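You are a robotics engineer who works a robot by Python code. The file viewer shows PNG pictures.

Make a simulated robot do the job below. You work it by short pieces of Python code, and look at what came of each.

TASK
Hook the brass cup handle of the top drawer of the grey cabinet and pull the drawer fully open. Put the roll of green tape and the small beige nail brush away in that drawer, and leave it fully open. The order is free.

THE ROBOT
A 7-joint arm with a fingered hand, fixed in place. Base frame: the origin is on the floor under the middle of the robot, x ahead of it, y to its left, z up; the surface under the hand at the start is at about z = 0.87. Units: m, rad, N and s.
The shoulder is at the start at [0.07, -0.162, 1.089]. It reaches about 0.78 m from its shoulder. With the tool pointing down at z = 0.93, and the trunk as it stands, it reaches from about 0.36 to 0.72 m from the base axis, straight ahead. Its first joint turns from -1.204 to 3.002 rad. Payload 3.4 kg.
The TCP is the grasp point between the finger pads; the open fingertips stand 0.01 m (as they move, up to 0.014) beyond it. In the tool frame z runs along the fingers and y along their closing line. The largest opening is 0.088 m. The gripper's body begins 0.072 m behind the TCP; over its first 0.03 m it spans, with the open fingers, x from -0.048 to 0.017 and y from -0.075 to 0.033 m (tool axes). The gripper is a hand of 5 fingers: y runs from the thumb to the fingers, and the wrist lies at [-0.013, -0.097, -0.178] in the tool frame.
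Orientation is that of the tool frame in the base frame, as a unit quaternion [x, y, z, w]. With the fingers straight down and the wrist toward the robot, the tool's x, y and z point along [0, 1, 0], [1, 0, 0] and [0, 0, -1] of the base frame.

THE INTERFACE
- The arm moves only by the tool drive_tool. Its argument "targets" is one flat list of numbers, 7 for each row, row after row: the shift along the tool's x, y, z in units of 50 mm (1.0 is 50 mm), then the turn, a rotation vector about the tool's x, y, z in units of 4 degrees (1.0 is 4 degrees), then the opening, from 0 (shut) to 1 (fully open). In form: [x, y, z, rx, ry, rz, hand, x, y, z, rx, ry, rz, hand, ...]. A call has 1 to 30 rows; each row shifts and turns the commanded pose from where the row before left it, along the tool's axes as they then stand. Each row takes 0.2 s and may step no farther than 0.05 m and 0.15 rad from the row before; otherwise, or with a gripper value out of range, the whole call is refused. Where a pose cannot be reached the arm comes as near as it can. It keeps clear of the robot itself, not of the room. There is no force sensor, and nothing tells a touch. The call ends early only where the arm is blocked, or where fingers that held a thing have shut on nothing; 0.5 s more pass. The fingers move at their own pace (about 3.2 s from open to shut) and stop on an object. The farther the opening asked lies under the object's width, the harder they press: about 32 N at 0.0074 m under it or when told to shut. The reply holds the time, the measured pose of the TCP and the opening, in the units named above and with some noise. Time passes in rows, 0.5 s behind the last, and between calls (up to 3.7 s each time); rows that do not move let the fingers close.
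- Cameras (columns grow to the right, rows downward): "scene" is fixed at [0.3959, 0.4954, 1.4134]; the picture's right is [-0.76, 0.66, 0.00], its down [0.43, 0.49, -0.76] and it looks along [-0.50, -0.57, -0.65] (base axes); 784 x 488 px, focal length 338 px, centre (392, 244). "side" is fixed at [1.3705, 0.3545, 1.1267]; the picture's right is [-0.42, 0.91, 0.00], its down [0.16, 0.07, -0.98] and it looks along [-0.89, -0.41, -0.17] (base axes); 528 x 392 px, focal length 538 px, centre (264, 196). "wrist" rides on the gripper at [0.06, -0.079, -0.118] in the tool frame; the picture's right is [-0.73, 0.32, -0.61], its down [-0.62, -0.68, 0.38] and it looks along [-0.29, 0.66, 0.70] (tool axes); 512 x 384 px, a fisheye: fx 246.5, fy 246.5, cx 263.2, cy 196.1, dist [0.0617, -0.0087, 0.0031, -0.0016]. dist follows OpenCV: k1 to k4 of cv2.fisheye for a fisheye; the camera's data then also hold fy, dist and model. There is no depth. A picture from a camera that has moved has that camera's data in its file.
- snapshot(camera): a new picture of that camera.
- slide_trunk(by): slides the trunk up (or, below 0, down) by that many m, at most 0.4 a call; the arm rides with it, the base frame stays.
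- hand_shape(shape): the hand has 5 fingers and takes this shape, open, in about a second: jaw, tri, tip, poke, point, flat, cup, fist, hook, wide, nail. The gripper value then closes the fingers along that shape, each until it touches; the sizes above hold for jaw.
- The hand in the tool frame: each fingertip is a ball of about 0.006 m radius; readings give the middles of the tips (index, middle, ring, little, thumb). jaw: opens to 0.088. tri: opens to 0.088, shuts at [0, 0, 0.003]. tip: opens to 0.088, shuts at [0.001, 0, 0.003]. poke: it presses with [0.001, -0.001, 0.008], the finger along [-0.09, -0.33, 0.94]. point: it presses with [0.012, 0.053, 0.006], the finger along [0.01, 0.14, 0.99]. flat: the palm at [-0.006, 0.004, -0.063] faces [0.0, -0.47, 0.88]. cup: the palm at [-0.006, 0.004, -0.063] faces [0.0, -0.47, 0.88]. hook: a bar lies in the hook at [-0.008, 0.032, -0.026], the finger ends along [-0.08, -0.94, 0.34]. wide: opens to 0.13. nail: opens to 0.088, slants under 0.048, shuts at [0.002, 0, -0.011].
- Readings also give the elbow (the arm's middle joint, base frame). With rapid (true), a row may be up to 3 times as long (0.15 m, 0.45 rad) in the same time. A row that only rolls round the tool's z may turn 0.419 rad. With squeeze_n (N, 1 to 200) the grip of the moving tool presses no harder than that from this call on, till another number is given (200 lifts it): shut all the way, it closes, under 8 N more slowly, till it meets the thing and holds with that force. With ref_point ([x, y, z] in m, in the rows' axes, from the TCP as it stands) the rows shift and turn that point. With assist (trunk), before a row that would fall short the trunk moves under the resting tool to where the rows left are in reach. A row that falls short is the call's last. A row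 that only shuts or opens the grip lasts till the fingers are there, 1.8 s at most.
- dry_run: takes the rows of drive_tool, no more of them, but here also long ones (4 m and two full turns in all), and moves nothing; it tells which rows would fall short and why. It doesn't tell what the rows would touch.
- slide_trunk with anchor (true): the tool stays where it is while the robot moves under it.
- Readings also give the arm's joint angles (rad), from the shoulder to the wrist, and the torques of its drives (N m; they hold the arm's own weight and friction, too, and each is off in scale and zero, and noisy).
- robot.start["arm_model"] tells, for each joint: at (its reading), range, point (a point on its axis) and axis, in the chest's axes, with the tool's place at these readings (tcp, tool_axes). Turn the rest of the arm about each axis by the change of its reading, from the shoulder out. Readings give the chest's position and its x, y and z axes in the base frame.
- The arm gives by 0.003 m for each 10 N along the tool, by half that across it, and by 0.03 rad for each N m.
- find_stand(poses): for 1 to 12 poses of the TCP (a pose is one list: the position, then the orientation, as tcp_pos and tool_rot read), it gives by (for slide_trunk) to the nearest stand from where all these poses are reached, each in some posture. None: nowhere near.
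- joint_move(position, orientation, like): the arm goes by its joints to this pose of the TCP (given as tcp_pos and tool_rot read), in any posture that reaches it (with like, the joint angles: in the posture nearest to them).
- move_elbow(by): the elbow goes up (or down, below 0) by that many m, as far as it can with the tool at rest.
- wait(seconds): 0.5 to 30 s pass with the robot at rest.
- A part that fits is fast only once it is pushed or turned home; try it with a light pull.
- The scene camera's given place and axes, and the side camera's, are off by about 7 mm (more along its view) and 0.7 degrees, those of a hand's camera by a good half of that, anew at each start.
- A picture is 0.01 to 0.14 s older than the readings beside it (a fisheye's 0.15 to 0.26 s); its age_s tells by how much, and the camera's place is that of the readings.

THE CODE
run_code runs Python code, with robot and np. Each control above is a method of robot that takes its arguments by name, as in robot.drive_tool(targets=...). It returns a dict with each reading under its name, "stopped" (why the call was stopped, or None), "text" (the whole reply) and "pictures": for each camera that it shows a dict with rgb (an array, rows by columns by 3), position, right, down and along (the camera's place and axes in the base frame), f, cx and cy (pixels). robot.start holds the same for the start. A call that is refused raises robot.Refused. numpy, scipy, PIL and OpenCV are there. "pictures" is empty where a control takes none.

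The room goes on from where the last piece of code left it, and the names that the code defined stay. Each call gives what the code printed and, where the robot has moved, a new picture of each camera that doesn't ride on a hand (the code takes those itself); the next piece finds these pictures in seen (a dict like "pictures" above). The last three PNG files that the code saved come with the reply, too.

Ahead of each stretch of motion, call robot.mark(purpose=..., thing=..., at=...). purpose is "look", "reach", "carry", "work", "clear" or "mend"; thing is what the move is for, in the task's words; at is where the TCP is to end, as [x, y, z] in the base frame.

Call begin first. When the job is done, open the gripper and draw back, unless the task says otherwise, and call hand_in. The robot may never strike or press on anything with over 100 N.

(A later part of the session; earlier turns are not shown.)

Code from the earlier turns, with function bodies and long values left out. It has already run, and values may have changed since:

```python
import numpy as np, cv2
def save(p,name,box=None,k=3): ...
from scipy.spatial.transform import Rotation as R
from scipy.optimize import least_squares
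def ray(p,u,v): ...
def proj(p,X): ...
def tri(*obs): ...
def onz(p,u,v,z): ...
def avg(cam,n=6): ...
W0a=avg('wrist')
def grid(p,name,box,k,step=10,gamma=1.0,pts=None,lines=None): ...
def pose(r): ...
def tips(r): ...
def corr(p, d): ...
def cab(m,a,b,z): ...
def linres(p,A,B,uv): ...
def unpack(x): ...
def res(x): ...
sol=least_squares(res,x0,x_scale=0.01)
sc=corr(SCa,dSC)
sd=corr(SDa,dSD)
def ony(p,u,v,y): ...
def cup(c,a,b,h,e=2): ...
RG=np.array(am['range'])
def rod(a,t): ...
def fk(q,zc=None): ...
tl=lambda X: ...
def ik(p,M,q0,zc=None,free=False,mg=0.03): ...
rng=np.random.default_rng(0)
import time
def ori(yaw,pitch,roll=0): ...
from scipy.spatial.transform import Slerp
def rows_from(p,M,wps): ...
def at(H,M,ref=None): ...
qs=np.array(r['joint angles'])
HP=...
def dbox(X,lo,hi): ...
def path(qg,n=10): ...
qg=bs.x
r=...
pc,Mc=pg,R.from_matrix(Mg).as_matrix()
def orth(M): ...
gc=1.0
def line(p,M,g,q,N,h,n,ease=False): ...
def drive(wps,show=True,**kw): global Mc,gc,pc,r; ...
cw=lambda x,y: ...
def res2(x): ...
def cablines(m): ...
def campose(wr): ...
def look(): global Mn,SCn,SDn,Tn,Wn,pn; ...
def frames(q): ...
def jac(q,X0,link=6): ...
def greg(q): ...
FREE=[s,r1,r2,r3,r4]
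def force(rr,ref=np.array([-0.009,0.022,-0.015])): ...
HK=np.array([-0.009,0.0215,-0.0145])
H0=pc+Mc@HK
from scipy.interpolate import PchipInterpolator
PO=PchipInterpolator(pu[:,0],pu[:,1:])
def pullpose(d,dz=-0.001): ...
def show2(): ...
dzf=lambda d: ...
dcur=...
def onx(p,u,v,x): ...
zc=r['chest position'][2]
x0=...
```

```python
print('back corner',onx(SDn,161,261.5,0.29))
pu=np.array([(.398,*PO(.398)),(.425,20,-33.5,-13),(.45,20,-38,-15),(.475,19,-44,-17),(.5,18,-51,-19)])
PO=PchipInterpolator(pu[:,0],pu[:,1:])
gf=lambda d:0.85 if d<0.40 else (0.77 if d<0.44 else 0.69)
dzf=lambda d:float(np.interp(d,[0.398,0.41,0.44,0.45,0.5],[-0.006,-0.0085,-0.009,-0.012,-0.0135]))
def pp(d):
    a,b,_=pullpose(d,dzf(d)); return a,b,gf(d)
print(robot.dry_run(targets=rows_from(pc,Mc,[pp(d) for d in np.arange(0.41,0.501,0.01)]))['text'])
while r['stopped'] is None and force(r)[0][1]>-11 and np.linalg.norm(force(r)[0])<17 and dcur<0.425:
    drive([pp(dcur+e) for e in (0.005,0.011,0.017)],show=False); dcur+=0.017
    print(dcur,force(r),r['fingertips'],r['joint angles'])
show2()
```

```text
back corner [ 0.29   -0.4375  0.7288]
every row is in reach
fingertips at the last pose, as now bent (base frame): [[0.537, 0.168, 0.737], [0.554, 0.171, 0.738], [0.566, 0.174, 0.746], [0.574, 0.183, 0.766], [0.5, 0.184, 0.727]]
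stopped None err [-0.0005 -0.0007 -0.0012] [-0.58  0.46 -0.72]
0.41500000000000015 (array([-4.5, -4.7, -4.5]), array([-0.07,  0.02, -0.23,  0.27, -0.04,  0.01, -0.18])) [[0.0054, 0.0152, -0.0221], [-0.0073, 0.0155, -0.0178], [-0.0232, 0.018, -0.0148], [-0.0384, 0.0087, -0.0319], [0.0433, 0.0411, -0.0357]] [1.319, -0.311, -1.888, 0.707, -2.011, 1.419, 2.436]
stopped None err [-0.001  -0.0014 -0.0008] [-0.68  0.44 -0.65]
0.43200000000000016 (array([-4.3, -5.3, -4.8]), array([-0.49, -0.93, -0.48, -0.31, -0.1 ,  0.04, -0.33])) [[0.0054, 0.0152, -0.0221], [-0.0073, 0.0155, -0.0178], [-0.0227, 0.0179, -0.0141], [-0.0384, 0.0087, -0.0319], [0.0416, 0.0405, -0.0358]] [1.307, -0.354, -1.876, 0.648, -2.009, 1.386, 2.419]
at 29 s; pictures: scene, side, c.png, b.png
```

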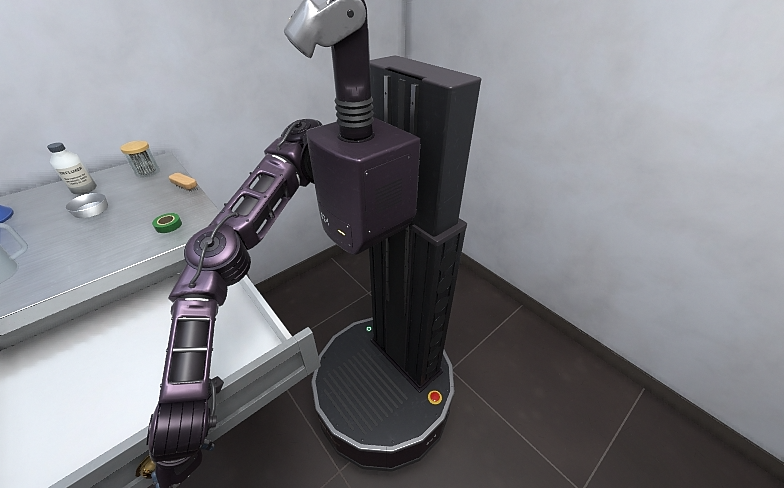

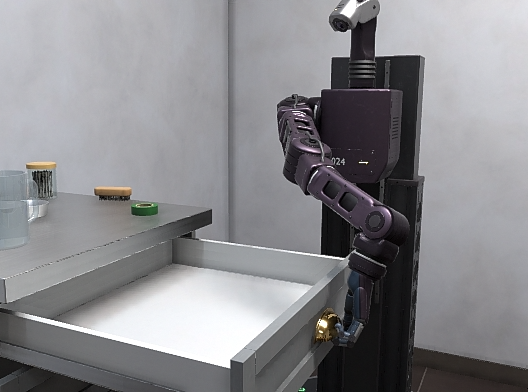

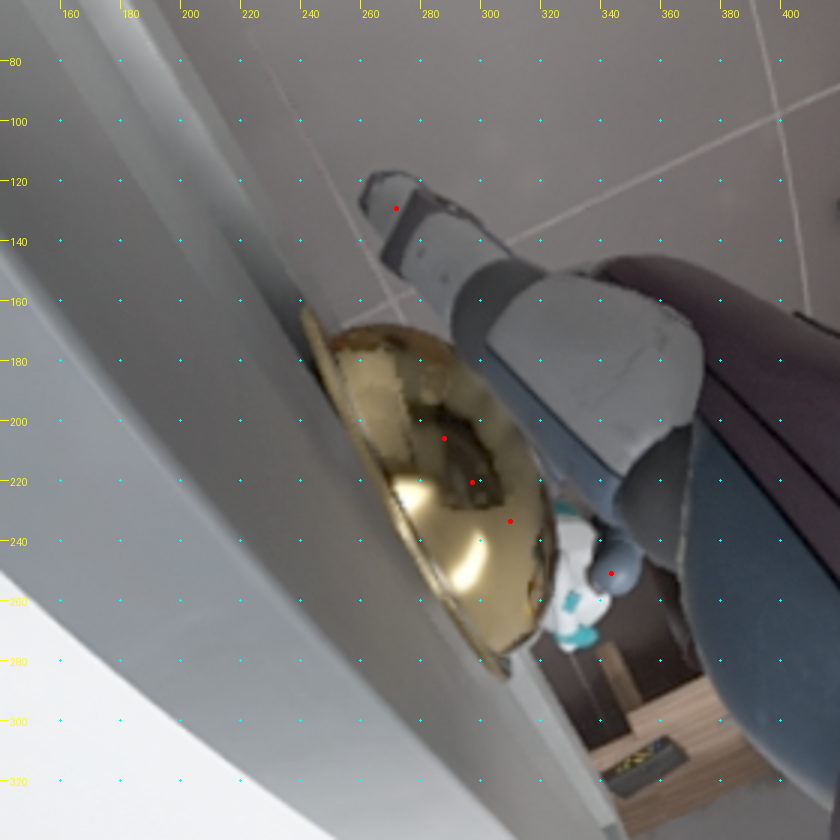

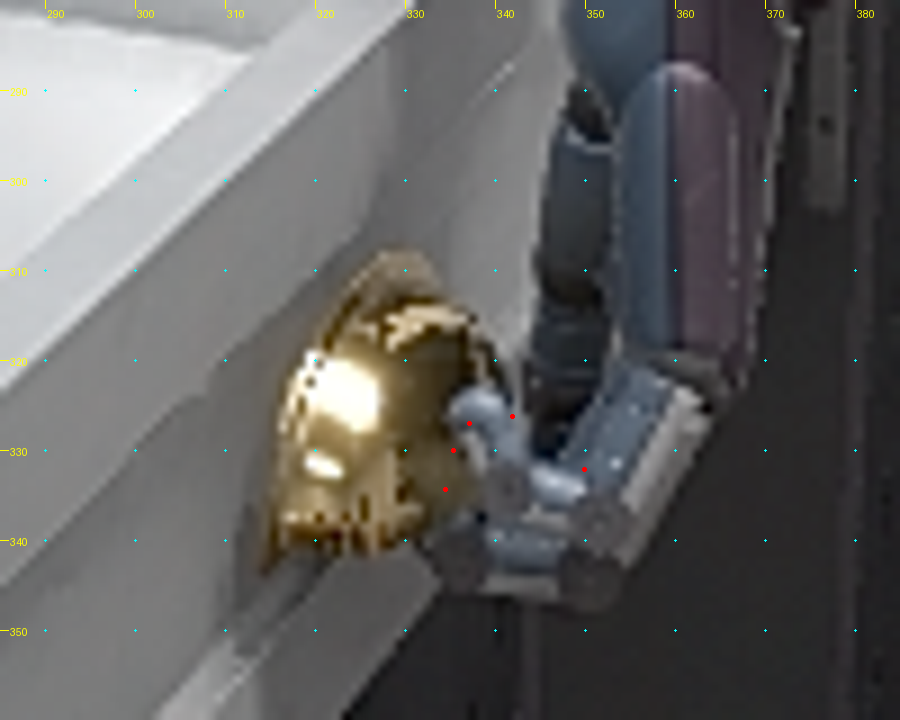

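```python
print(onx(SDn,314.3,344,0.601)-[0.601,-0.3369,0.7481])
gf=lambda d:0.77
dzf=lambda d:float(np.interp(d,[0.432,0.5],[-0.0089,-0.012]))
while r['stopped'] is None and force(r)[0][1]>-11 and np.linalg.norm(force(r)[0])<17 and dcur<0.47:
    drive([pp(dcur+e) for e in (0.005,0.01,0.014)],show=False); dcur+=0.014
    print(dcur,force(r),r['fingertips'],r['joint angles'])
show2()
```

```text
[ 0.      0.4207 -0.0027]
stopped None err [-0.0007 -0.0018 -0.0007] [-0.58  0.5  -1.22]
0.4460000000000002 (array([-3.1, -6. , -4.8]), array([-0.05, -0.18, -0.29,  0.01, -0.01,  0.01, -0.3 ])) [[0.0054, 0.0152, -0.0221], [-0.0073, 0.0155, -0.0178], [-0.0215, 0.0181, -0.0137], [-0.0384, 0.0087, -0.0319], [0.0419, 0.0419, -0.0361]] [1.3, -0.375, -1.861, 0.616, -2.007, 1.354, 2.419]
stopped None err [-0.0008 -0.0064 -0.0021] [-0.98  0.38 -1.2 ]
0.4600000000000002 (array([ -8.1, -13.2,  -5. ]), array([-0.59, -1.28, -0.48, -0.51, -0.13,  0.05, -0.34])) [[0.0054, 0.0152, -0.0221], [-0.0073, 0.0155, -0.0178], [-0.0218, 0.0173, -0.0124], [-0.0384, 0.0087, -0.0319], [0.0417, 0.0412, -0.0356]] [1.274, -0.382, -1.787, 0.595, -2.068, 1.337, 2.402]
at 31 s; pictures: scene, side, c.png, b.png
```

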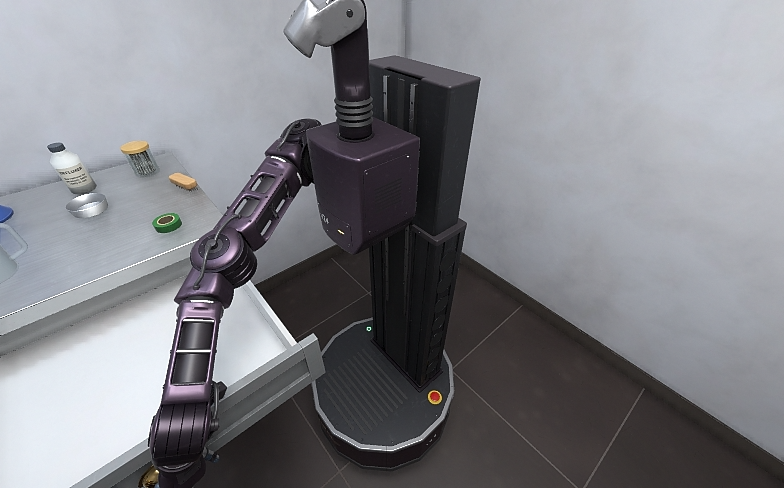

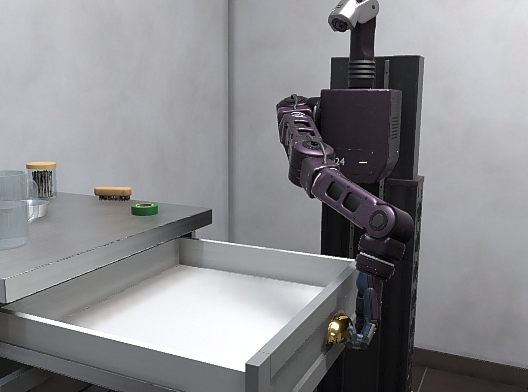

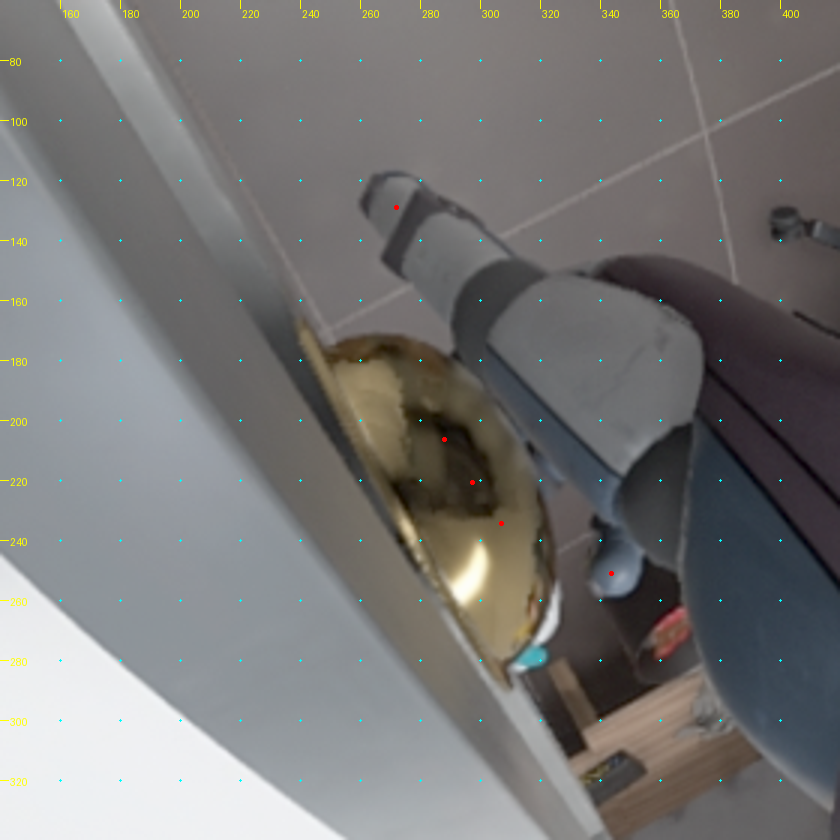

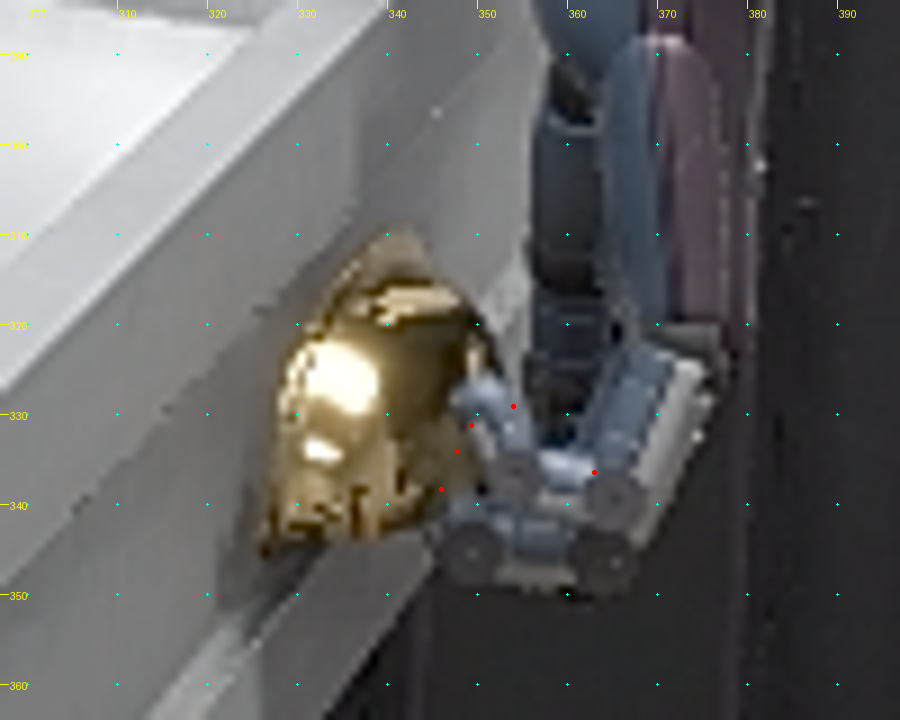

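```python
SDp,SCp=SDn,SCn
print(onx(SDn,326,346.3,0.601)-[0.601,-0.3369,0.7481], r['joint torques'])
drive([(pc+np.array([0,e,0]),Mc,gc) for e in (0.003,0.0055)],show=False)
print(force(r),r['fingertips'],r['joint angles'], r['joint torques'])
show2()
def edge(p):
    a=p['rgb'][370:388,235:275].astype(float).mean((0,2)); return a.round()
print(edge(SDp));print(edge(SDn))
```

```text
[ 0.      0.4403 -0.0026] [17.0, -8.4, 4.94, 1.11, -1.25, -2.79, -0.38]
stopped None err [ 0.0013 -0.0098 -0.0029] [-1.07  0.42 -1.37]
(array([ -7.8, -18.8,  -8. ]), array([-0.44, -0.92, -0.02, -0.53, -0.07,  0.03, -0.33])) [[0.0054, 0.0152, -0.0221], [-0.0073, 0.0155, -0.0178], [-0.0218, 0.016, -0.012], [-0.0384, 0.0087, -0.0319], [0.0417, 0.0412, -0.0356]] [1.265, -0.41, -1.787, 0.536, -2.066, 1.323, 2.375] [18.42, -11.76, 6.15, 2.74, -0.84, -3.77, -0.36]
[107. 106. 107. 110. 110. 109. 110. 113. 113. 118.  81.  66.  70.  70.  70.  70.  70.  70.  70.  70.  70.  70.  67.  81.  95.  94.  94.  94.  95.  96.  96.
  96.  95.  94.  97.  75.  89.  88.  84.  84.]
[107. 106. 107. 110. 111. 109. 110. 112. 113. 118.  81.  66.  70.  70.  70.  70.  70.  70.  70.  70.  70.  70.  67.  81.  96.  94.  94.  94.  95.  96.  96.
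  95.  95.  94.  97.  74.  90.  87.  85.  84.]
at 32 s; pictures: scene, side, c.png, b.png
```

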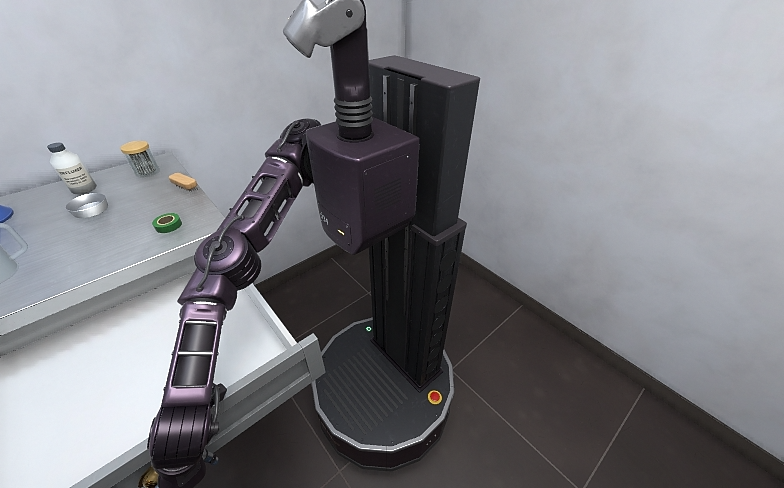

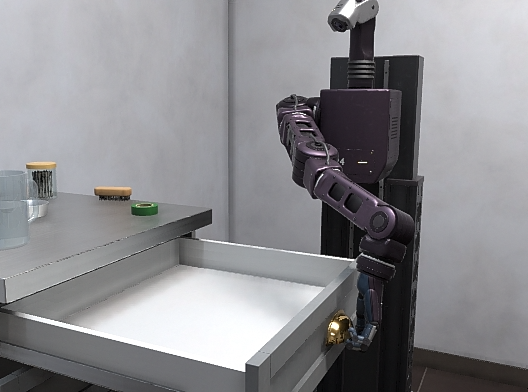

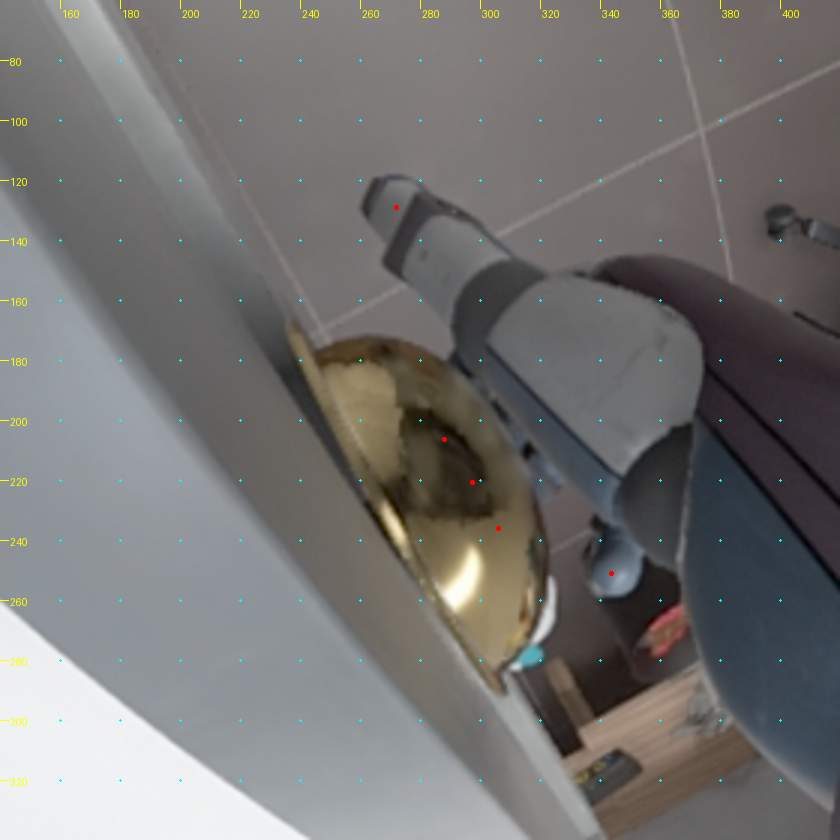

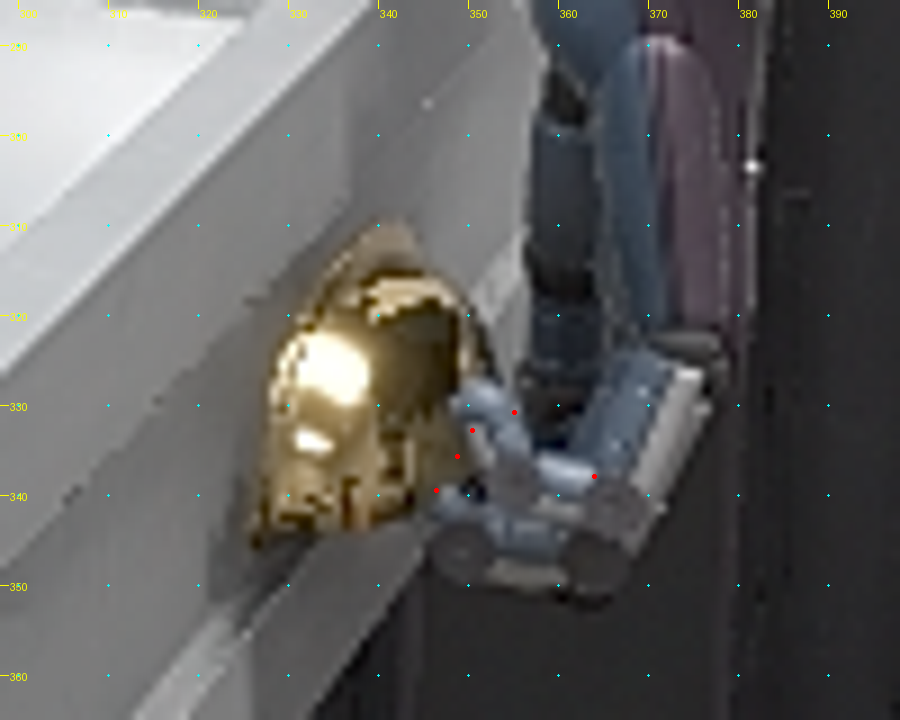

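```python
EDGE0=edge(SDn); SDopen=SDn
w0=corr(W0a,sol.x[12:18])
c5=lambda x,y:(130+x/5,150+y/5)
bc=np.array([onz(w0,*c5(*uv),0.9025) for uv in ((488,1000),(768,1014),(768,1130),(488,1136))]); print(bc,bc.mean(0))
ax=(bc[1]+bc[2]-bc[0]-bc[3])/2; print('len',np.linalg.norm(ax),'ang',np.degrees(np.arctan2(ax[1],ax[0])),'wid',np.linalg.norm(bc[0]-bc[3]),np.linalg.norm(bc[1]-bc[2]))
c6=lambda x,y:(90+x/6,60+y/6)
bs_=np.array([onz(sc,*c6(*uv),0.9035) for uv in ((468,697),(528,672),(645,722),(588,757))]);print(bs_,bs_.mean(0))
tp=np.array([onz(w0,*c5(*uv),0.889) for uv in ((125,455),(349,462),(235,343),(240,574))]);print(tp,np.linalg.norm(tp[0]-tp[1]),np.linalg.norm(tp[2]-tp[3]))
print('jar',tri((sc,137,146),(sd,41,163.5)),'bottle',onz(sc,83,187,0.87),'tin',onz(sc,88,209,0.87))
# ring model
J7=np.array([-0.012,-0.0637,-0.134]);HA=np.array([0,0.6,0.8]);HB=np.array([0,0.8,-0.6]);HX=np.array([1.,0,0])
def ring(sv,rad): 
    t=np.linspace(0,2*np.pi,25)[:,None]; return J7+HA*sv+rad*(np.cos(t)*HB+np.sin(t)*HX)
RGS=[ring(0.038,0.035),ring(0.015,0.035)]
grid(SDn,'b.png',(290,220,420,360),8,gamma=0.6,lines=[proj(SDn,pn+g@Mn.T) for g in RGS]+[proj(SDn,np.array([[x,0.1,0.827] for x in (0.25,0.85)]))],pts=proj(SDn,np.array([[x,0.1,0.827] for x in (0.45,0.5,0.55)])))
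print((pn+RGS[0]@Mn.T).round(3)); print(Tn, pn,pc)
print(ony(SDn,259.3,366,0.1))
```

```text
[[ 0.2867 -0.536   0.9025]
 [ 0.3158 -0.6235  0.9025]
 [ 0.2843 -0.6374  0.9025]
 [ 0.2553 -0.5511  0.9025]] [ 0.2855 -0.587   0.9025]
len 0.09162702930904171 ang -71.51561565913558 wid 0.03484207226902555 0.03443050972611354
[[ 0.3123 -0.6305  0.9035]
 [ 0.282  -0.6388  0.9035]
 [ 0.2532 -0.5471  0.9035]
 [ 0.2848 -0.5301  0.9035]] [ 0.2831 -0.5866  0.9035]
[[ 0.3585 -0.3916  0.889 ]
 [ 0.3942 -0.4414  0.889 ]
 [ 0.4018 -0.398   0.889 ]
 [ 0.3509 -0.432   0.889 ]] 0.06127421970127406 0.061211191787123365
jar (array([ 0.3435, -0.7698,  0.9632]), [0.0025, 0.0025]) bottle [ 0.5209 -0.8003  0.87  ] tin [ 0.526  -0.6485  0.87  ]
[[0.512 0.189 0.829]
 [0.504 0.185 0.827]
 [0.497 0.179 0.826]
 [0.491 0.172 0.826]
 [0.488 0.163 0.827]
 [0.487 0.155 0.829]
 [0.488 0.146 0.832]
 [0.491 0.138 0.835]
 [0.496 0.131 0.838]
 [0.503 0.126 0.842]
 [0.511 0.124 0.845]
 [0.52  0.123 0.849]
 [0.528 0.125 0.851]
 [0.536 0.129 0.853]
 [0.543 0.135 0.854]
 [0.548 0.142 0.854]
 [0.552 0.151 0.853]
 [0.553 0.16  0.851]
 [0.552 0.168 0.849]
 [0.549 0.176 0.845]
 [0.544 0.183 0.842]
 [0.537 0.188 0.838]
 [0.529 0.191 0.835]
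 [0.52  0.191 0.832]
 [0.512 0.189 0.829]]
[[0.5371 0.1247 0.7466]
 [0.5505 0.1258 0.7471]
 [0.5661 0.1265 0.7471]
 [0.5732 0.1421 0.7678]
 [0.4986 0.1385 0.7242]] [0.5508 0.1011 0.7481] [0.5504 0.1099 0.751 ]
[0.8394 0.1    0.8227]
at 32 s; pictures: b.png
```

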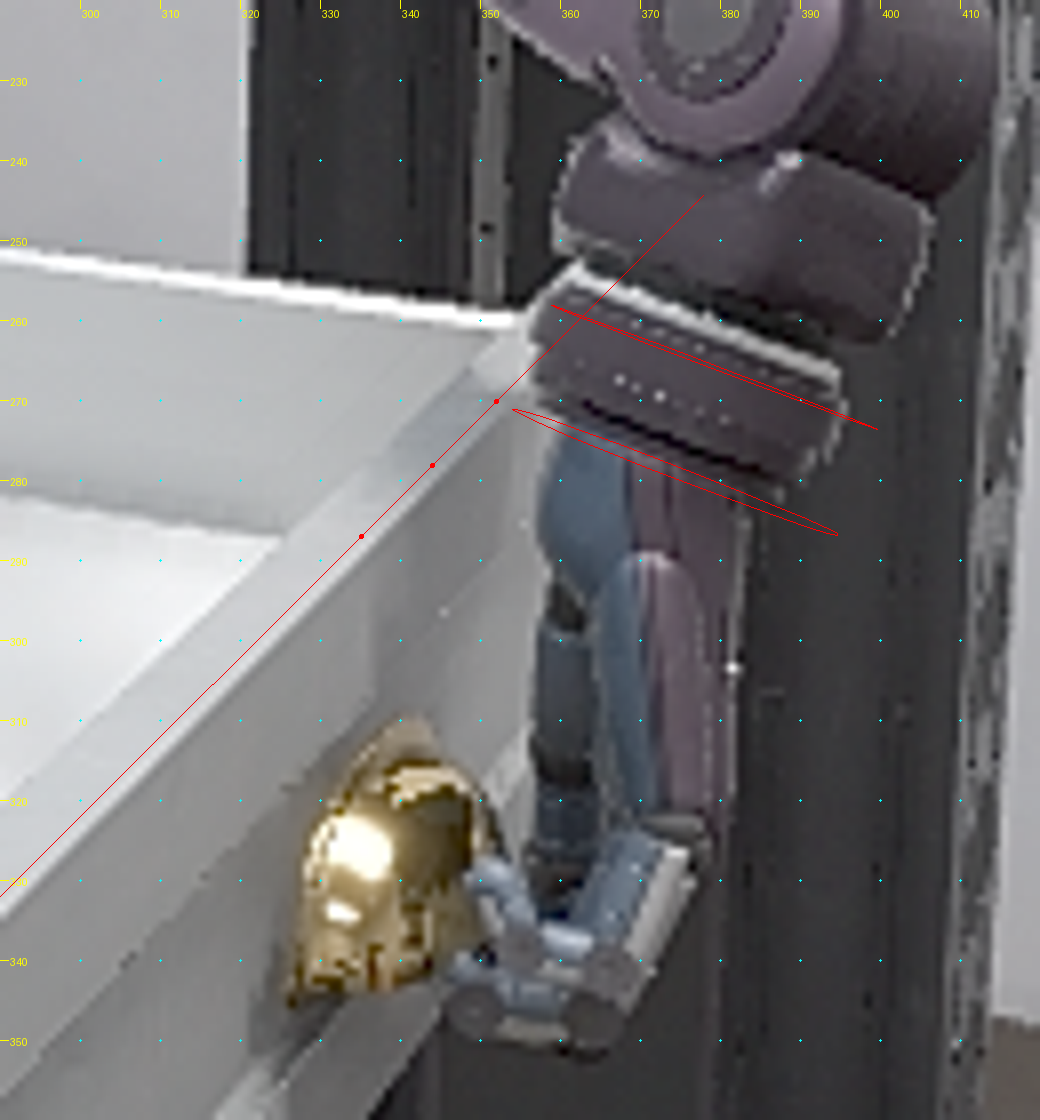

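```python
def down(psi,tilt=0):
    return rod([0,0,1],np.radians(psi))@np.array([[0,1,0],[1,0,0],[0,0,-1.]]).T@rod([1,0,0],np.radians(tilt))
TAPE=np.array([0.3765,-0.4157,0.879]);BR=np.array([0.285,-0.587,0.893])
def bestik(p,M,n=6):
    out=[]
    mid=RG.mean(1);half=(RG[:,1]-RG[:,0])/2
    for i in range(n):
        def f(x):
            a,B,P=fk(x); return np.r_[(a-p)*300,R.from_matrix(M.T@B).as_rotvec()*60,((x-mid)/half)**3,max(0,x[1]-1.1)*2]
        lo=RG[:,0]+.01;hi=RG[:,1]-.01;hi[1]=1.5;lo[5]=0
        x0=np.clip(qg+rng.normal(0,.6,7),lo+.01,hi-.01)
        out.append(least_squares(f,x0,bounds=(lo,hi),max_nfev=100))
    o=min(out,key=lambda o:o.cost); return o.x.round(2),round(o.cost,2),fk(o.x)[2][3].round(2)
for psi in (-30,0,20,45,70): print('tape',psi,*bestik(TAPE,down(psi)))
for psi in (18.5,-161.5): print('brush',psi,*bestik(BR,down(psi)))
for psi in (0,20,45,70): print('drawer',psi,*bestik(np.array([0.5,-0.1,0.74]),down(psi)))
for psi in (0,20,45,70): print('above',psi,*bestik(np.array([0.47,-0.2,0.95]),down(psi)))
print(Mc)
```

```text
tape -30 [-0.02  0.22  0.81  2.29 -2.75  1.4   2.99] 350.66 [ 0.08 -0.25  0.79]
tape 0 [-0.3   0.9   0.75  2.01 -1.95  1.4   2.99] 48.88 [ 0.04 -0.42  0.91]
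tape 20 [-0.62  1.2   0.8   1.94 -1.64  1.18  2.87] 0.69 [ 0.03 -0.46  1.  ]
tape 45 [-0.56  1.32  0.68  1.73 -1.3   1.25  2.31] 0.51 [ 0.06 -0.47  1.03]
tape 70 [-0.11  1.5   0.09  1.53 -1.01  1.37  1.8 ] 0.76 [ 0.1  -0.47  1.07]
brush 18.5 [-0.93  1.19  1.23  1.33 -1.34  1.38  2.2 ] 0.79 [ 0.   -0.46  1.03]
brush -161.5 [ 1.98  1.32 -2.56  0.99 -1.52  1.4  -0.74] 562.82 [ 0.16 -0.46  1.1 ]
drawer 0 [ 0.2   0.    0.06  1.89 -2.85  1.4   2.99] 148.37 [ 0.16 -0.16  0.79]
drawer 20 [ 0.24  0.12 -0.14  1.88 -2.85  1.4   2.99] 10.88 [ 0.17 -0.19  0.8 ]
drawer 45 [ 0.52  0.57 -0.61  1.76 -2.28  1.2   2.99] 0.81 [ 0.22 -0.32  0.87]
drawer 70 [ 1.14  0.78 -1.52  1.57 -1.53  0.75  2.55] 0.23 [ 0.29 -0.36  0.99]
above 0 [ 2.32  1.01 -2.56  1.72 -0.81  0.6   2.99] 622.64 [ 0.22 -0.42  1.19]
above 20 [ 2.38  1.02 -2.56  1.83 -0.97  0.61  2.99] 192.62 [ 0.21 -0.42  1.2 ]
above 45 [ 2.42  1.02 -2.55  1.98 -1.17  0.6   2.99] 1.08 [ 0.2  -0.42  1.2 ]
above 70 [ 1.87  1.13 -1.83  1.79 -1.05  1.03  2.45] 0.3 [ 0.22 -0.43  1.13]
[[-0.9057 -0.0021  0.424 ]
 [-0.3378  0.6079 -0.7186]
 [-0.2563 -0.794  -0.5513]]
at 32 s; pictures: none, as the robot has not moved
```

```python
SH=fk(qs)[2][1]
def swiv(P):
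    u=P[5]-SH;u/=np.linalg.norm(u); up=np.array([0,0,1.])-u*u[2];up/=np.linalg.norm(up); rt=np.cross(u,up); e=P[3]-SH
    return np.arctan2(e@rt,e@up)
wrap=lambda a:(a+np.pi)%(2*np.pi)-np.pi
def manifold(p,M,step=15):
    x=qg.copy();out=[]
    for ph in np.radians(np.arange(-90,270,step)):
        def f(x):
            a,B,P=fk(x); return np.r_[(a-p)*10,R.from_matrix(M.T@B).as_rotvec()*2,wrap(swiv(P)-ph)]
        for tr in range(8):
            so=least_squares(f,x if tr==0 else qg+rng.normal(0,.8,7),method='lm',max_nfev=400)
            if so.cost<1e-7 and wrap(so.x[3])>0.2: break
        else: continue
        x=wrap(so.x)
        for fs in (0,1):
            for fw in (0,1):
                q=x.copy()
                if fs: q[0]+=np.pi;q[1]=np.pi-q[1];q[2]+=np.pi
                if fw: q[4]+=np.pi;q[5]*=-1;q[6]+=np.pi
                q=wrap(q); mg=min((q-RG[:,0]).min(),(RG[:,1]-q).min())
                if mg>0: out.append((round(np.degrees(ph)),q.round(2),round(mg,2)))
    return out
t0=time.time()
def lean(M,a): return M@rod([0,1,0],np.radians(-a))
for nm,p,M in [('tape70',TAPE,down(70)),('tape45',TAPE,down(45)),('tape20',TAPE,down(20)),('brush',BR,down(18.5)),('brush lean',BR,lean(down(18.5),15)),('dr70',np.array([0.5,-0.1,0.74]),down(70)),('dr50',np.array([0.52,-0.12,0.74]),down(50))]:
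    print(nm)
    for o in manifold(p,M,20): print('  ',*o)
print(time.time()-t0)
```

```text
tape70
   -30 [2.15 0.44 2.26 1.53 1.05 1.4  0.36] 0.01
   -30 [ 2.15  0.44  2.26  1.53 -2.09 -1.4  -2.78] 0.01
   -10 [2.33 0.59 2.44 1.53 0.78 1.2  0.52] 0.13
   -10 [ 2.33  0.59  2.44  1.53 -2.37 -1.2  -2.62] 0.13
   -10 [-0.81  2.55 -0.7   1.53  0.78  1.2   0.52] 0.02
   -10 [-0.81  2.55 -0.7   1.53 -2.37 -1.2  -2.62] 0.02
   10 [-0.64  2.37 -0.54  1.53  0.44  1.05  0.76] 0.2
   10 [-0.64  2.37 -0.54  1.53 -2.7  -1.05 -2.39] 0.16
   30 [-0.49  2.17 -0.39  1.53  0.05  0.99  1.05] 0.4
   50 [-0.34  1.96 -0.25  1.53 -0.35  1.03  1.36] 0.39
   50 [-0.34  1.96 -0.25  1.53  2.79 -1.03 -1.79] 0.07
   70 [-0.2   1.74 -0.12  1.53 -0.7   1.16  1.61] 0.26
   70 [-0.2   1.74 -0.12  1.53  2.44 -1.16 -1.53] 0.26
   90 [-0.13  1.52  0.09  1.53 -0.99  1.35  1.79] 0.06
   90 [-0.13  1.52  0.09  1.53  2.15 -1.35 -1.35] 0.06
tape45
   -30 [2.21 0.41 2.21 1.73 1.3  1.26 0.5 ] 0.16
   -30 [ 2.21  0.41  2.21  1.73 -1.84 -1.26 -2.64] 0.16
   -10 [2.42 0.57 2.36 1.73 1.05 0.99 0.62] 0.2
   -10 [ 2.42  0.57  2.36  1.73 -2.09 -0.99 -2.52] 0.2
   10 [2.63 0.75 2.49 1.73 0.69 0.77 0.86] 0.08
   10 [ 2.63  0.75  2.49  1.73 -2.45 -0.77 -2.28] 0.08
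   10 [-0.52  2.39 -0.65  1.73  0.69  0.77  0.86] 0.18
   10 [-0.52  2.39 -0.65  1.73 -2.45 -0.77 -2.28] 0.18
   30 [-0.3   2.19 -0.57  1.73  0.19  0.65  1.25] 0.38
   50 [-0.04  1.98 -0.55  1.73 -0.38  0.68  1.72] 0.59
   50 [-0.04  1.98 -0.55  1.73  2.76 -0.68 -1.43] 0.1
   70 [ 0.47  1.78 -0.78  1.73 -0.83  0.84  2.06] 0.57
   70 [ 0.47  1.78 -0.78  1.73  2.31 -0.84 -1.09] 0.55
   90 [ 1.95  1.72 -2.01  1.73 -1.15  1.08  2.25] 0.33
   90 [ 1.95  1.72 -2.01  1.73  2.   -1.08 -0.9 ] 0.33
   110 [-0.37  1.25  0.59  1.73 -1.38  1.35  2.34] 0.06
   110 [-0.37  1.25  0.59  1.73  1.76 -1.35 -0.8 ] 0.06
   110 [ 2.77  1.89 -2.55  1.73 -1.38  1.35  2.34] 0.01
   110 [ 2.77  1.89 -2.55  1.73  1.76 -1.35 -0.8 ] 0.01
tape20
   -50 [2.03 0.21 2.03 1.94 1.76 1.4  0.65] 0.01
   -50 [ 2.03  0.21  2.03  1.94 -1.39 -1.4  -2.49] 0.01
   -30 [2.26 0.35 2.19 1.94 1.6  1.1  0.62] 0.31
   -30 [ 2.26  0.35  2.19  1.94 -1.54 -1.1  -2.52] 0.31
   -10 [2.49 0.52 2.33 1.94 1.42 0.79 0.64] 0.24
   -10 [ 2.49  0.52  2.33  1.94 -1.73 -0.79 -2.5 ] 0.24
   10 [2.71 0.71 2.43 1.94 1.13 0.5  0.79] 0.14
   10 [ 2.71  0.71  2.43  1.94 -2.01 -0.5  -2.35] 0.14
   10 [-0.43  2.43 -0.72  1.94  1.13  0.5   0.79] 0.13
   10 [-0.43  2.43 -0.72  1.94 -2.01 -0.5  -2.35] 0.13
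   30 [2.96 0.92 2.48 1.94 0.41 0.28 1.38] 0.01
   30 [ 2.96  0.92  2.48  1.94 -2.73 -0.28 -1.76] 0.01
   30 [-0.19  2.23 -0.67  1.94  0.41  0.28  1.38] 0.34
   30 [-0.19  2.23 -0.67  1.94 -2.73 -0.28 -1.76] 0.13
   50 [ 0.14  2.02 -0.71  1.94 -0.76  0.34  2.42] 0.55
   50 [ 0.14  2.02 -0.71  1.94  2.39 -0.34 -0.72] 0.48
   70 [ 0.72  1.84 -1.03  1.94 -1.25  0.6   2.78] 0.22
   70 [ 0.72  1.84 -1.03  1.94  1.89 -0.6  -0.36] 0.58
   90 [ 1.82  1.81 -1.87  1.94 -1.49  0.9   2.87] 0.13
   90 [ 1.82  1.81 -1.87  1.94  1.65 -0.9  -0.27] 0.51
   110 [-0.57  1.19  0.77  1.94 -1.65  1.21  2.87] 0.13
   110 [-0.57  1.19  0.77  1.94  1.49 -1.21 -0.27] 0.21
   110 [ 2.57  1.96 -2.37  1.94 -1.65  1.21  2.87] 0.13
   110 [ 2.57  1.96 -2.37  1.94  1.49 -1.21 -0.27] 0.2
brush
   -30 [2.32 0.83 1.94 1.33 1.26 1.31 0.82] 0.1
   -30 [ 2.32  0.83  1.94  1.33 -1.88 -1.31 -2.32] 0.1
   -30 [-0.82  2.31 -1.2   1.33  1.26  1.31  0.82] 0.1
   -30 [-0.82  2.31 -1.2   1.33 -1.88 -1.31 -2.32] 0.1
   -10 [2.6  0.91 2.02 1.33 0.96 1.1  0.93] 0.31
   -10 [ 2.6   0.91  2.02  1.33 -2.18 -1.1  -2.21] 0.31
   -10 [-0.54  2.23 -1.13  1.33  0.96  1.1   0.93] 0.31
   -10 [-0.54  2.23 -1.13  1.33 -2.18 -1.1  -2.21] 0.31
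   10 [2.91 1.   2.06 1.33 0.59 0.94 1.12] 0.06
   10 [ 2.91  1.    2.06  1.33 -2.55 -0.94 -2.02] 0.06
   10 [-0.24  2.14 -1.09  1.33  0.59  0.94  1.12] 0.42
   10 [-0.24  2.14 -1.09  1.33 -2.55 -0.94 -2.02] 0.31
   30 [ 0.11  2.05 -1.1   1.33  0.16  0.86  1.4 ] 0.51
   50 [ 0.54  1.97 -1.2   1.33 -0.3   0.87  1.7 ] 0.54
   50 [ 0.54  1.97 -1.2   1.33  2.84 -0.87 -1.44] 0.02
   70 [ 1.07  1.92 -1.41  1.33 -0.71  0.99  1.95] 0.43
   70 [ 1.07  1.92 -1.41  1.33  2.43 -0.99 -1.19] 0.43
   90 [ 1.66  1.91 -1.68  1.33 -1.06  1.16  2.12] 0.25
   90 [ 1.66  1.91 -1.68  1.33  2.09 -1.16 -1.02] 0.25
   110 [-0.93  1.19  1.23  1.33 -1.34  1.38  2.2 ] 0.03
   110 [-0.93  1.19  1.23  1.33  1.8  -1.38 -0.94] 0.03
   110 [ 2.21  1.95 -1.91  1.33 -1.34  1.38  2.2 ] 0.03
   110 [ 2.21  1.95 -1.91  1.33  1.8  -1.38 -0.94] 0.03
brush lean
   -30 [2.37 0.73 1.91 1.6  1.5  1.16 0.43] 0.26
   -30 [ 2.37  0.73  1.91  1.6  -1.64 -1.16 -2.71] 0.26
   -30 [-0.77  2.41 -1.24  1.6   1.5   1.16  0.43] 0.15
   -30 [-0.77  2.41 -1.24  1.6  -1.64 -1.16 -2.71] 0.15
   -10 [2.67 0.81 1.96 1.6  1.24 0.89 0.49] 0.29
   -10 [ 2.67  0.81  1.96  1.6  -1.9  -0.89 -2.65] 0.29
   -10 [-0.47  2.33 -1.18  1.6   1.24  0.89  0.49] 0.23
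   -10 [-0.47  2.33 -1.18  1.6  -1.9  -0.89 -2.65] 0.23
   10 [-0.14  2.24 -1.17  1.6   0.88  0.66  0.68] 0.32
   10 [-0.14  2.24 -1.17  1.6  -2.26 -0.66 -2.47] 0.32
   30 [ 0.22  2.15 -1.2   1.6   0.32  0.5   1.08] 0.41
   30 [ 0.22  2.15 -1.2   1.6  -2.83 -0.5  -2.06] 0.04
   50 [ 0.64  2.08 -1.3   1.6  -0.4   0.51  1.64] 0.49
   50 [ 0.64  2.08 -1.3   1.6   2.75 -0.51 -1.5 ] 0.12
   70 [ 1.13  2.04 -1.47  1.6  -0.93  0.68  2.01] 0.53
   70 [ 1.13  2.04 -1.47  1.6   2.21 -0.68 -1.13] 0.53
   90 [ 1.65  2.04 -1.67  1.6  -1.27  0.92  2.18] 0.49
   90 [ 1.65  2.04 -1.67  1.6   1.87 -0.92 -0.96] 0.49
   110 [-1.    1.06  1.3   1.6  -1.52  1.19  2.23] 0.15
   110 [-1.    1.06  1.3   1.6   1.62 -1.19 -0.91] 0.15
   110 [ 2.14  2.08 -1.84  1.6  -1.52  1.19  2.23] 0.23
   110 [ 2.14  2.08 -1.84  1.6   1.62 -1.19 -0.91] 0.23
dr70
   50 [ 1.69  0.6  -2.42  1.57 -0.57  0.27  2.  ] 0.15
   50 [ 1.69  0.6  -2.42  1.57  2.57 -0.27 -1.14] 0.15
   70 [ 1.45  0.74 -2.01  1.57 -1.22  0.48  2.46] 0.55
   70 [ 1.45  0.74 -2.01  1.57  1.92 -0.48 -0.69] 0.56
   90 [ 1.15  0.78 -1.53  1.57 -1.52  0.74  2.55] 0.45
   90 [ 1.15  0.78 -1.53  1.57  1.62 -0.74 -0.59] 0.67
   110 [ 0.85  0.72 -1.06  1.57 -1.74  1.01  2.53] 0.41
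   110 [ 0.85  0.72 -1.06  1.57  1.4  -1.01 -0.61] 0.41
   130 [ 0.63  0.57 -0.66  1.57 -1.93  1.26  2.45] 0.15
   130 [ 0.63  0.57 -0.66  1.57  1.21 -1.26 -0.69] 0.15
dr50
   50 [ 1.7   0.64 -2.43  1.63  1.53 -0.14  0.15] 0.13
   50 [ 1.7   0.64 -2.43  1.63 -1.61  0.14 -2.99] 0.01
   70 [ 1.45  0.78 -2.01  1.63  1.41 -0.41  0.05] 0.55
   90 [ 1.12  0.82 -1.51  1.62  1.29 -0.68 -0.06] 0.74
   110 [ 0.81  0.75 -1.03  1.62  1.16 -0.93 -0.19] 0.48
   110 [ 0.81  0.75 -1.03  1.62 -1.98  0.93  2.95] 0.05
   130 [ 0.59  0.6  -0.63  1.62  1.01 -1.17 -0.34] 0.24
   130 [ 0.59  0.6  -0.63  1.62 -2.13  1.17  2.8 ] 0.2
   150 [ 0.47  0.39 -0.31  1.62  0.84 -1.39 -0.51] 0.03
   150 [ 0.47  0.39 -0.31  1.62 -2.3   1.39  2.63] 0.03
1.4092483520507812
at 32 s; pictures: none, as the robot has not moved
```

```python
robot.mark(purpose='clear',thing='brass cup handle of the top drawer',at=[0.549,0.13,0.745])
D=[((0,-0.005,-0.002),0.85),((0,-0.008,-0.007),0.93),((0,-0.008,-0.011),1.0),((0,-0.004,-0.013),1.0),((0,0.004,-0.013),1.0),((-0.001,0.013,-0.011),1.0),((-0.002,0.02,-0.005),1.0)]
wp=[(pc+np.array(d),Mc,g) for d,g in D]
t=robot.dry_run(targets=rows_from(pc,Mc,wp))['text'];print(t)
if t.startswith('every'):
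    drive(wp); print(force(r)); show2(); print(Tn); print(np.abs(edge(SDn)-EDGE0).max())
```

```text
would fall short: row 5, 6, 7 (row 5: joint 2 at its end (1 is at the shoulder); short by 0.007 m and 0.0 rad; the last pose is in reach with the trunk moved by -0.1 m; with assist the robot looks for a place from which the rows are in reach)
fingertips at the last pose, as now bent (base frame): [[0.534, 0.152, 0.745], [0.548, 0.154, 0.746], [0.563, 0.156, 0.746], [0.57, 0.17, 0.766], [0.495, 0.166, 0.723]]
at 32 s; pictures: scene, side
```

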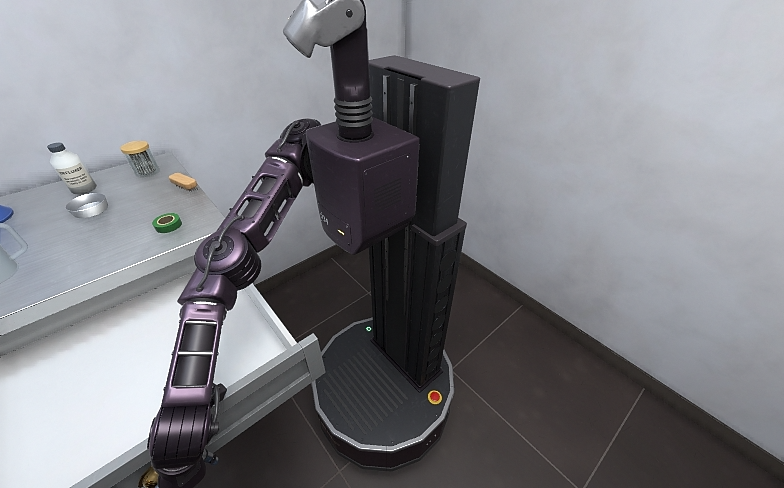

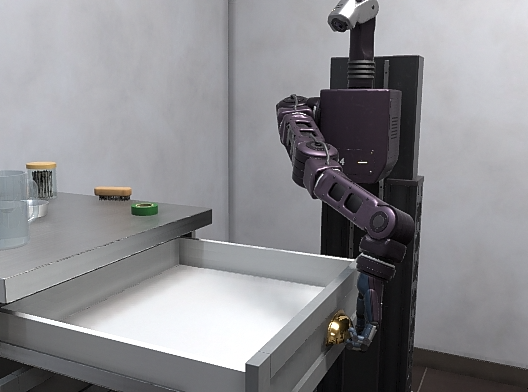

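```python
wp=[(pc+np.array(d),rod([1,0,0],np.radians(a))@Mc,g) for (d,g),a in zip(D,(0,0,0,0.7,2.7,5,7))]
t=robot.dry_run(targets=rows_from(pc,Mc,wp))['text'];print(t)
if t.startswith('every'):
    drive(wp); print(force(r)); show2(); print(Tn); print(np.abs(edge(SDn)-EDGE0).max())
```

```text
every row is in reach
fingertips at the last pose, as now bent (base frame): [[0.534, 0.152, 0.748], [0.548, 0.154, 0.749], [0.563, 0.155, 0.749], [0.57, 0.168, 0.771], [0.495, 0.168, 0.727]]
time_s: 34.1
tcp_pos: [0.5477, 0.1292, 0.7459]
tool_rot: [-0.083, 0.9, -0.38, 0.198]
width: 0.0398
shape: hook
fingertips: [[0.007, 0.0278, -0.0142], [-0.0085, 0.0312, -0.0087], [-0.0241, 0.0254, -0.0131], [-0.0393, 0.0177, -0.0262], [0.0419, 0.0394, -0.0345]]
joint angles: [1.271, -0.379, -1.745, 0.625, -2.058, 1.243, 2.431]
joint torques: [11.94, -2.75, 3.37, -0.58, -0.24, 0.03, -0.09]
elbow: [0.3324, -0.0242, 1.0046]
joints allow a turn about the tool's z of: [0.349, 0.0]
trunk travel left (down, up): [-0.575, 0.365]
chest position: [0.0013, -0.0006, 1.0899]
chest axes: [[1.0, 0.0, -0.001], [0.0, 1.0, 0.0001], [0.001, -0.0001, 1.0]]
stopped None err [-0.0007 -0.0007 -0.0001] [-0.21  0.08 -0.34]
(array([ 0.3, -0.3,  0.2]), array([-0.14, -0.88, -0.02, -0.72,  0.  ,  0.02, -0.07]))
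[[0.5355 0.1567 0.7332]
 [0.5519 0.1601 0.7318]
 [0.5642 0.1636 0.7434]
 [0.5725 0.1713 0.7616]
 [0.4953 0.1675 0.7275]]
1.0
at 34 s; pictures: scene, side, c.png, b.png
```

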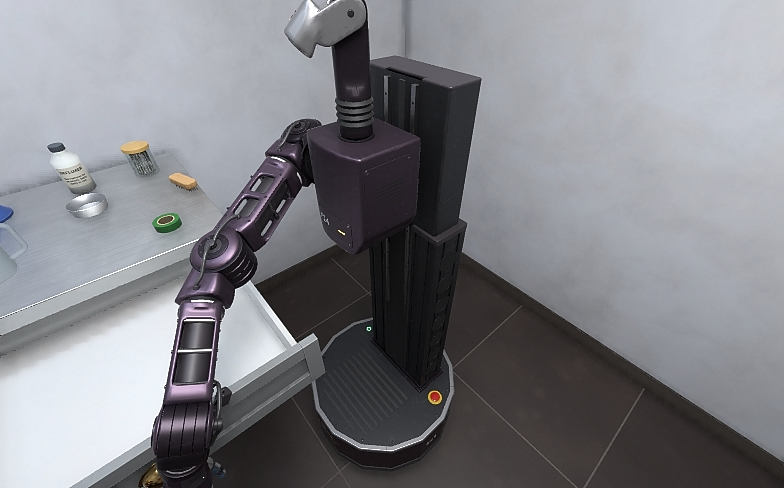

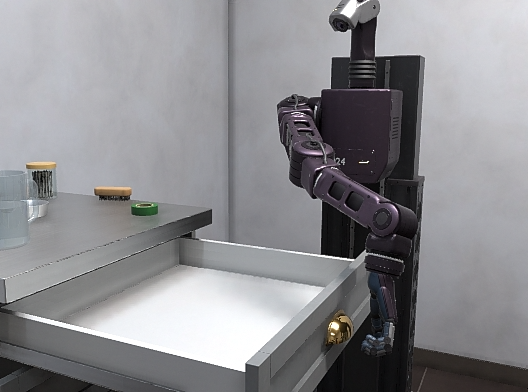

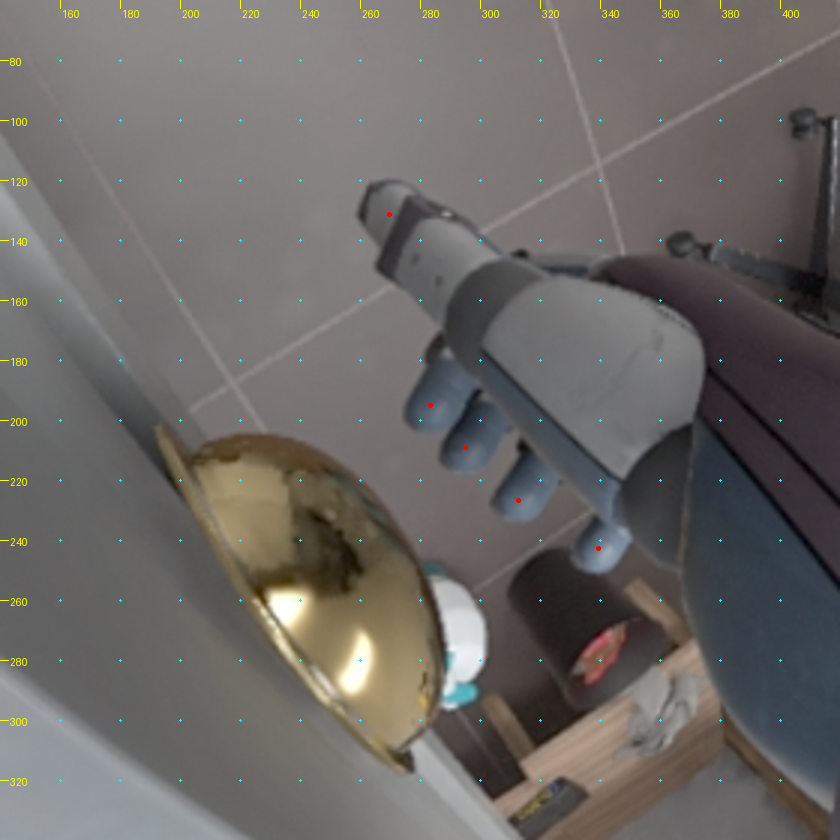

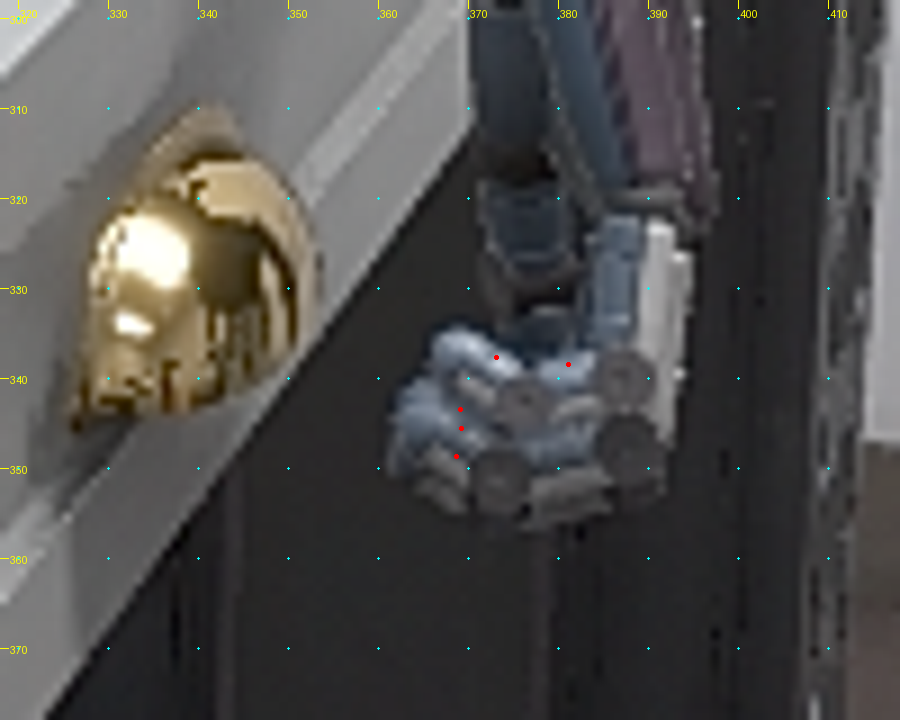

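```python
FREE.append(r)
def spl(keys,vmax=0.042,wmax=0.13,g=None):
    P=np.array([pc]+[k[0] for k in keys]); Ms=[Mc]+[k[1] for k in keys]
    rv=np.array([R.from_matrix(M@Mc.T).as_rotvec() for M in Ms])
    u=np.r_[0,np.cumsum(np.maximum(np.linalg.norm(np.diff(P,axis=0),axis=1)/vmax,np.linalg.norm(np.diff(rv,axis=0),axis=1)/wmax))]
    fp=PchipInterpolator(u,P);fr=PchipInterpolator(u,rv)
    uu=np.linspace(0,u[-1],600)
    c=np.r_[0,np.cumsum(np.maximum(np.linalg.norm(np.diff(fp(uu),axis=0),axis=1)/vmax,np.linalg.norm(np.diff(fr(uu),axis=0),axis=1)/wmax))]
    n=int(np.ceil(c[-1]+2.2)); v=np.ones(n); v[0]=.35;v[-1]=.22
    if n>3: v[1]=.7;v[-2]=.6
    ts=np.interp(np.cumsum(v)/v.sum()*c[-1],c,uu)
    g=gc if g is None else g
    return [(fp(t),R.from_rotvec(fr(t)).as_matrix()@Mc,g) for t in ts]
def mix(A,B,t): return Slerp([0,1],R.from_matrix([A,B]))(t).as_matrix()
def tryit(wp):
    t=robot.dry_run(targets=rows_from(pc,Mc,wp))['text'];print(len(wp),t.split('\n')[0]);return t.startswith('every')
MT=down(52)
keys=[(np.array([0.546,0.131,0.80]),Mc),(np.array([0.54,0.125,0.855]),mix(Mc,MT,0.05)),(np.array([0.525,0.07,0.915]),mix(Mc,MT,0.18)),(np.array([0.47,-0.15,0.96]),mix(Mc,MT,0.6)),(np.array([TAPE[0],TAPE[1],0.955]),MT)]
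wp=spl(keys)
ok=tryit(wp+[(TAPE,MT,1),(TAPE+[0,0,0.07],MT,1),(np.array([0.5,-0.15,0.95]),down(70),1),(np.array([0.55,-0.1,0.74]),down(70),1)])
```

```text
24 every row is in reach
at 34 s; pictures: scene, side
```

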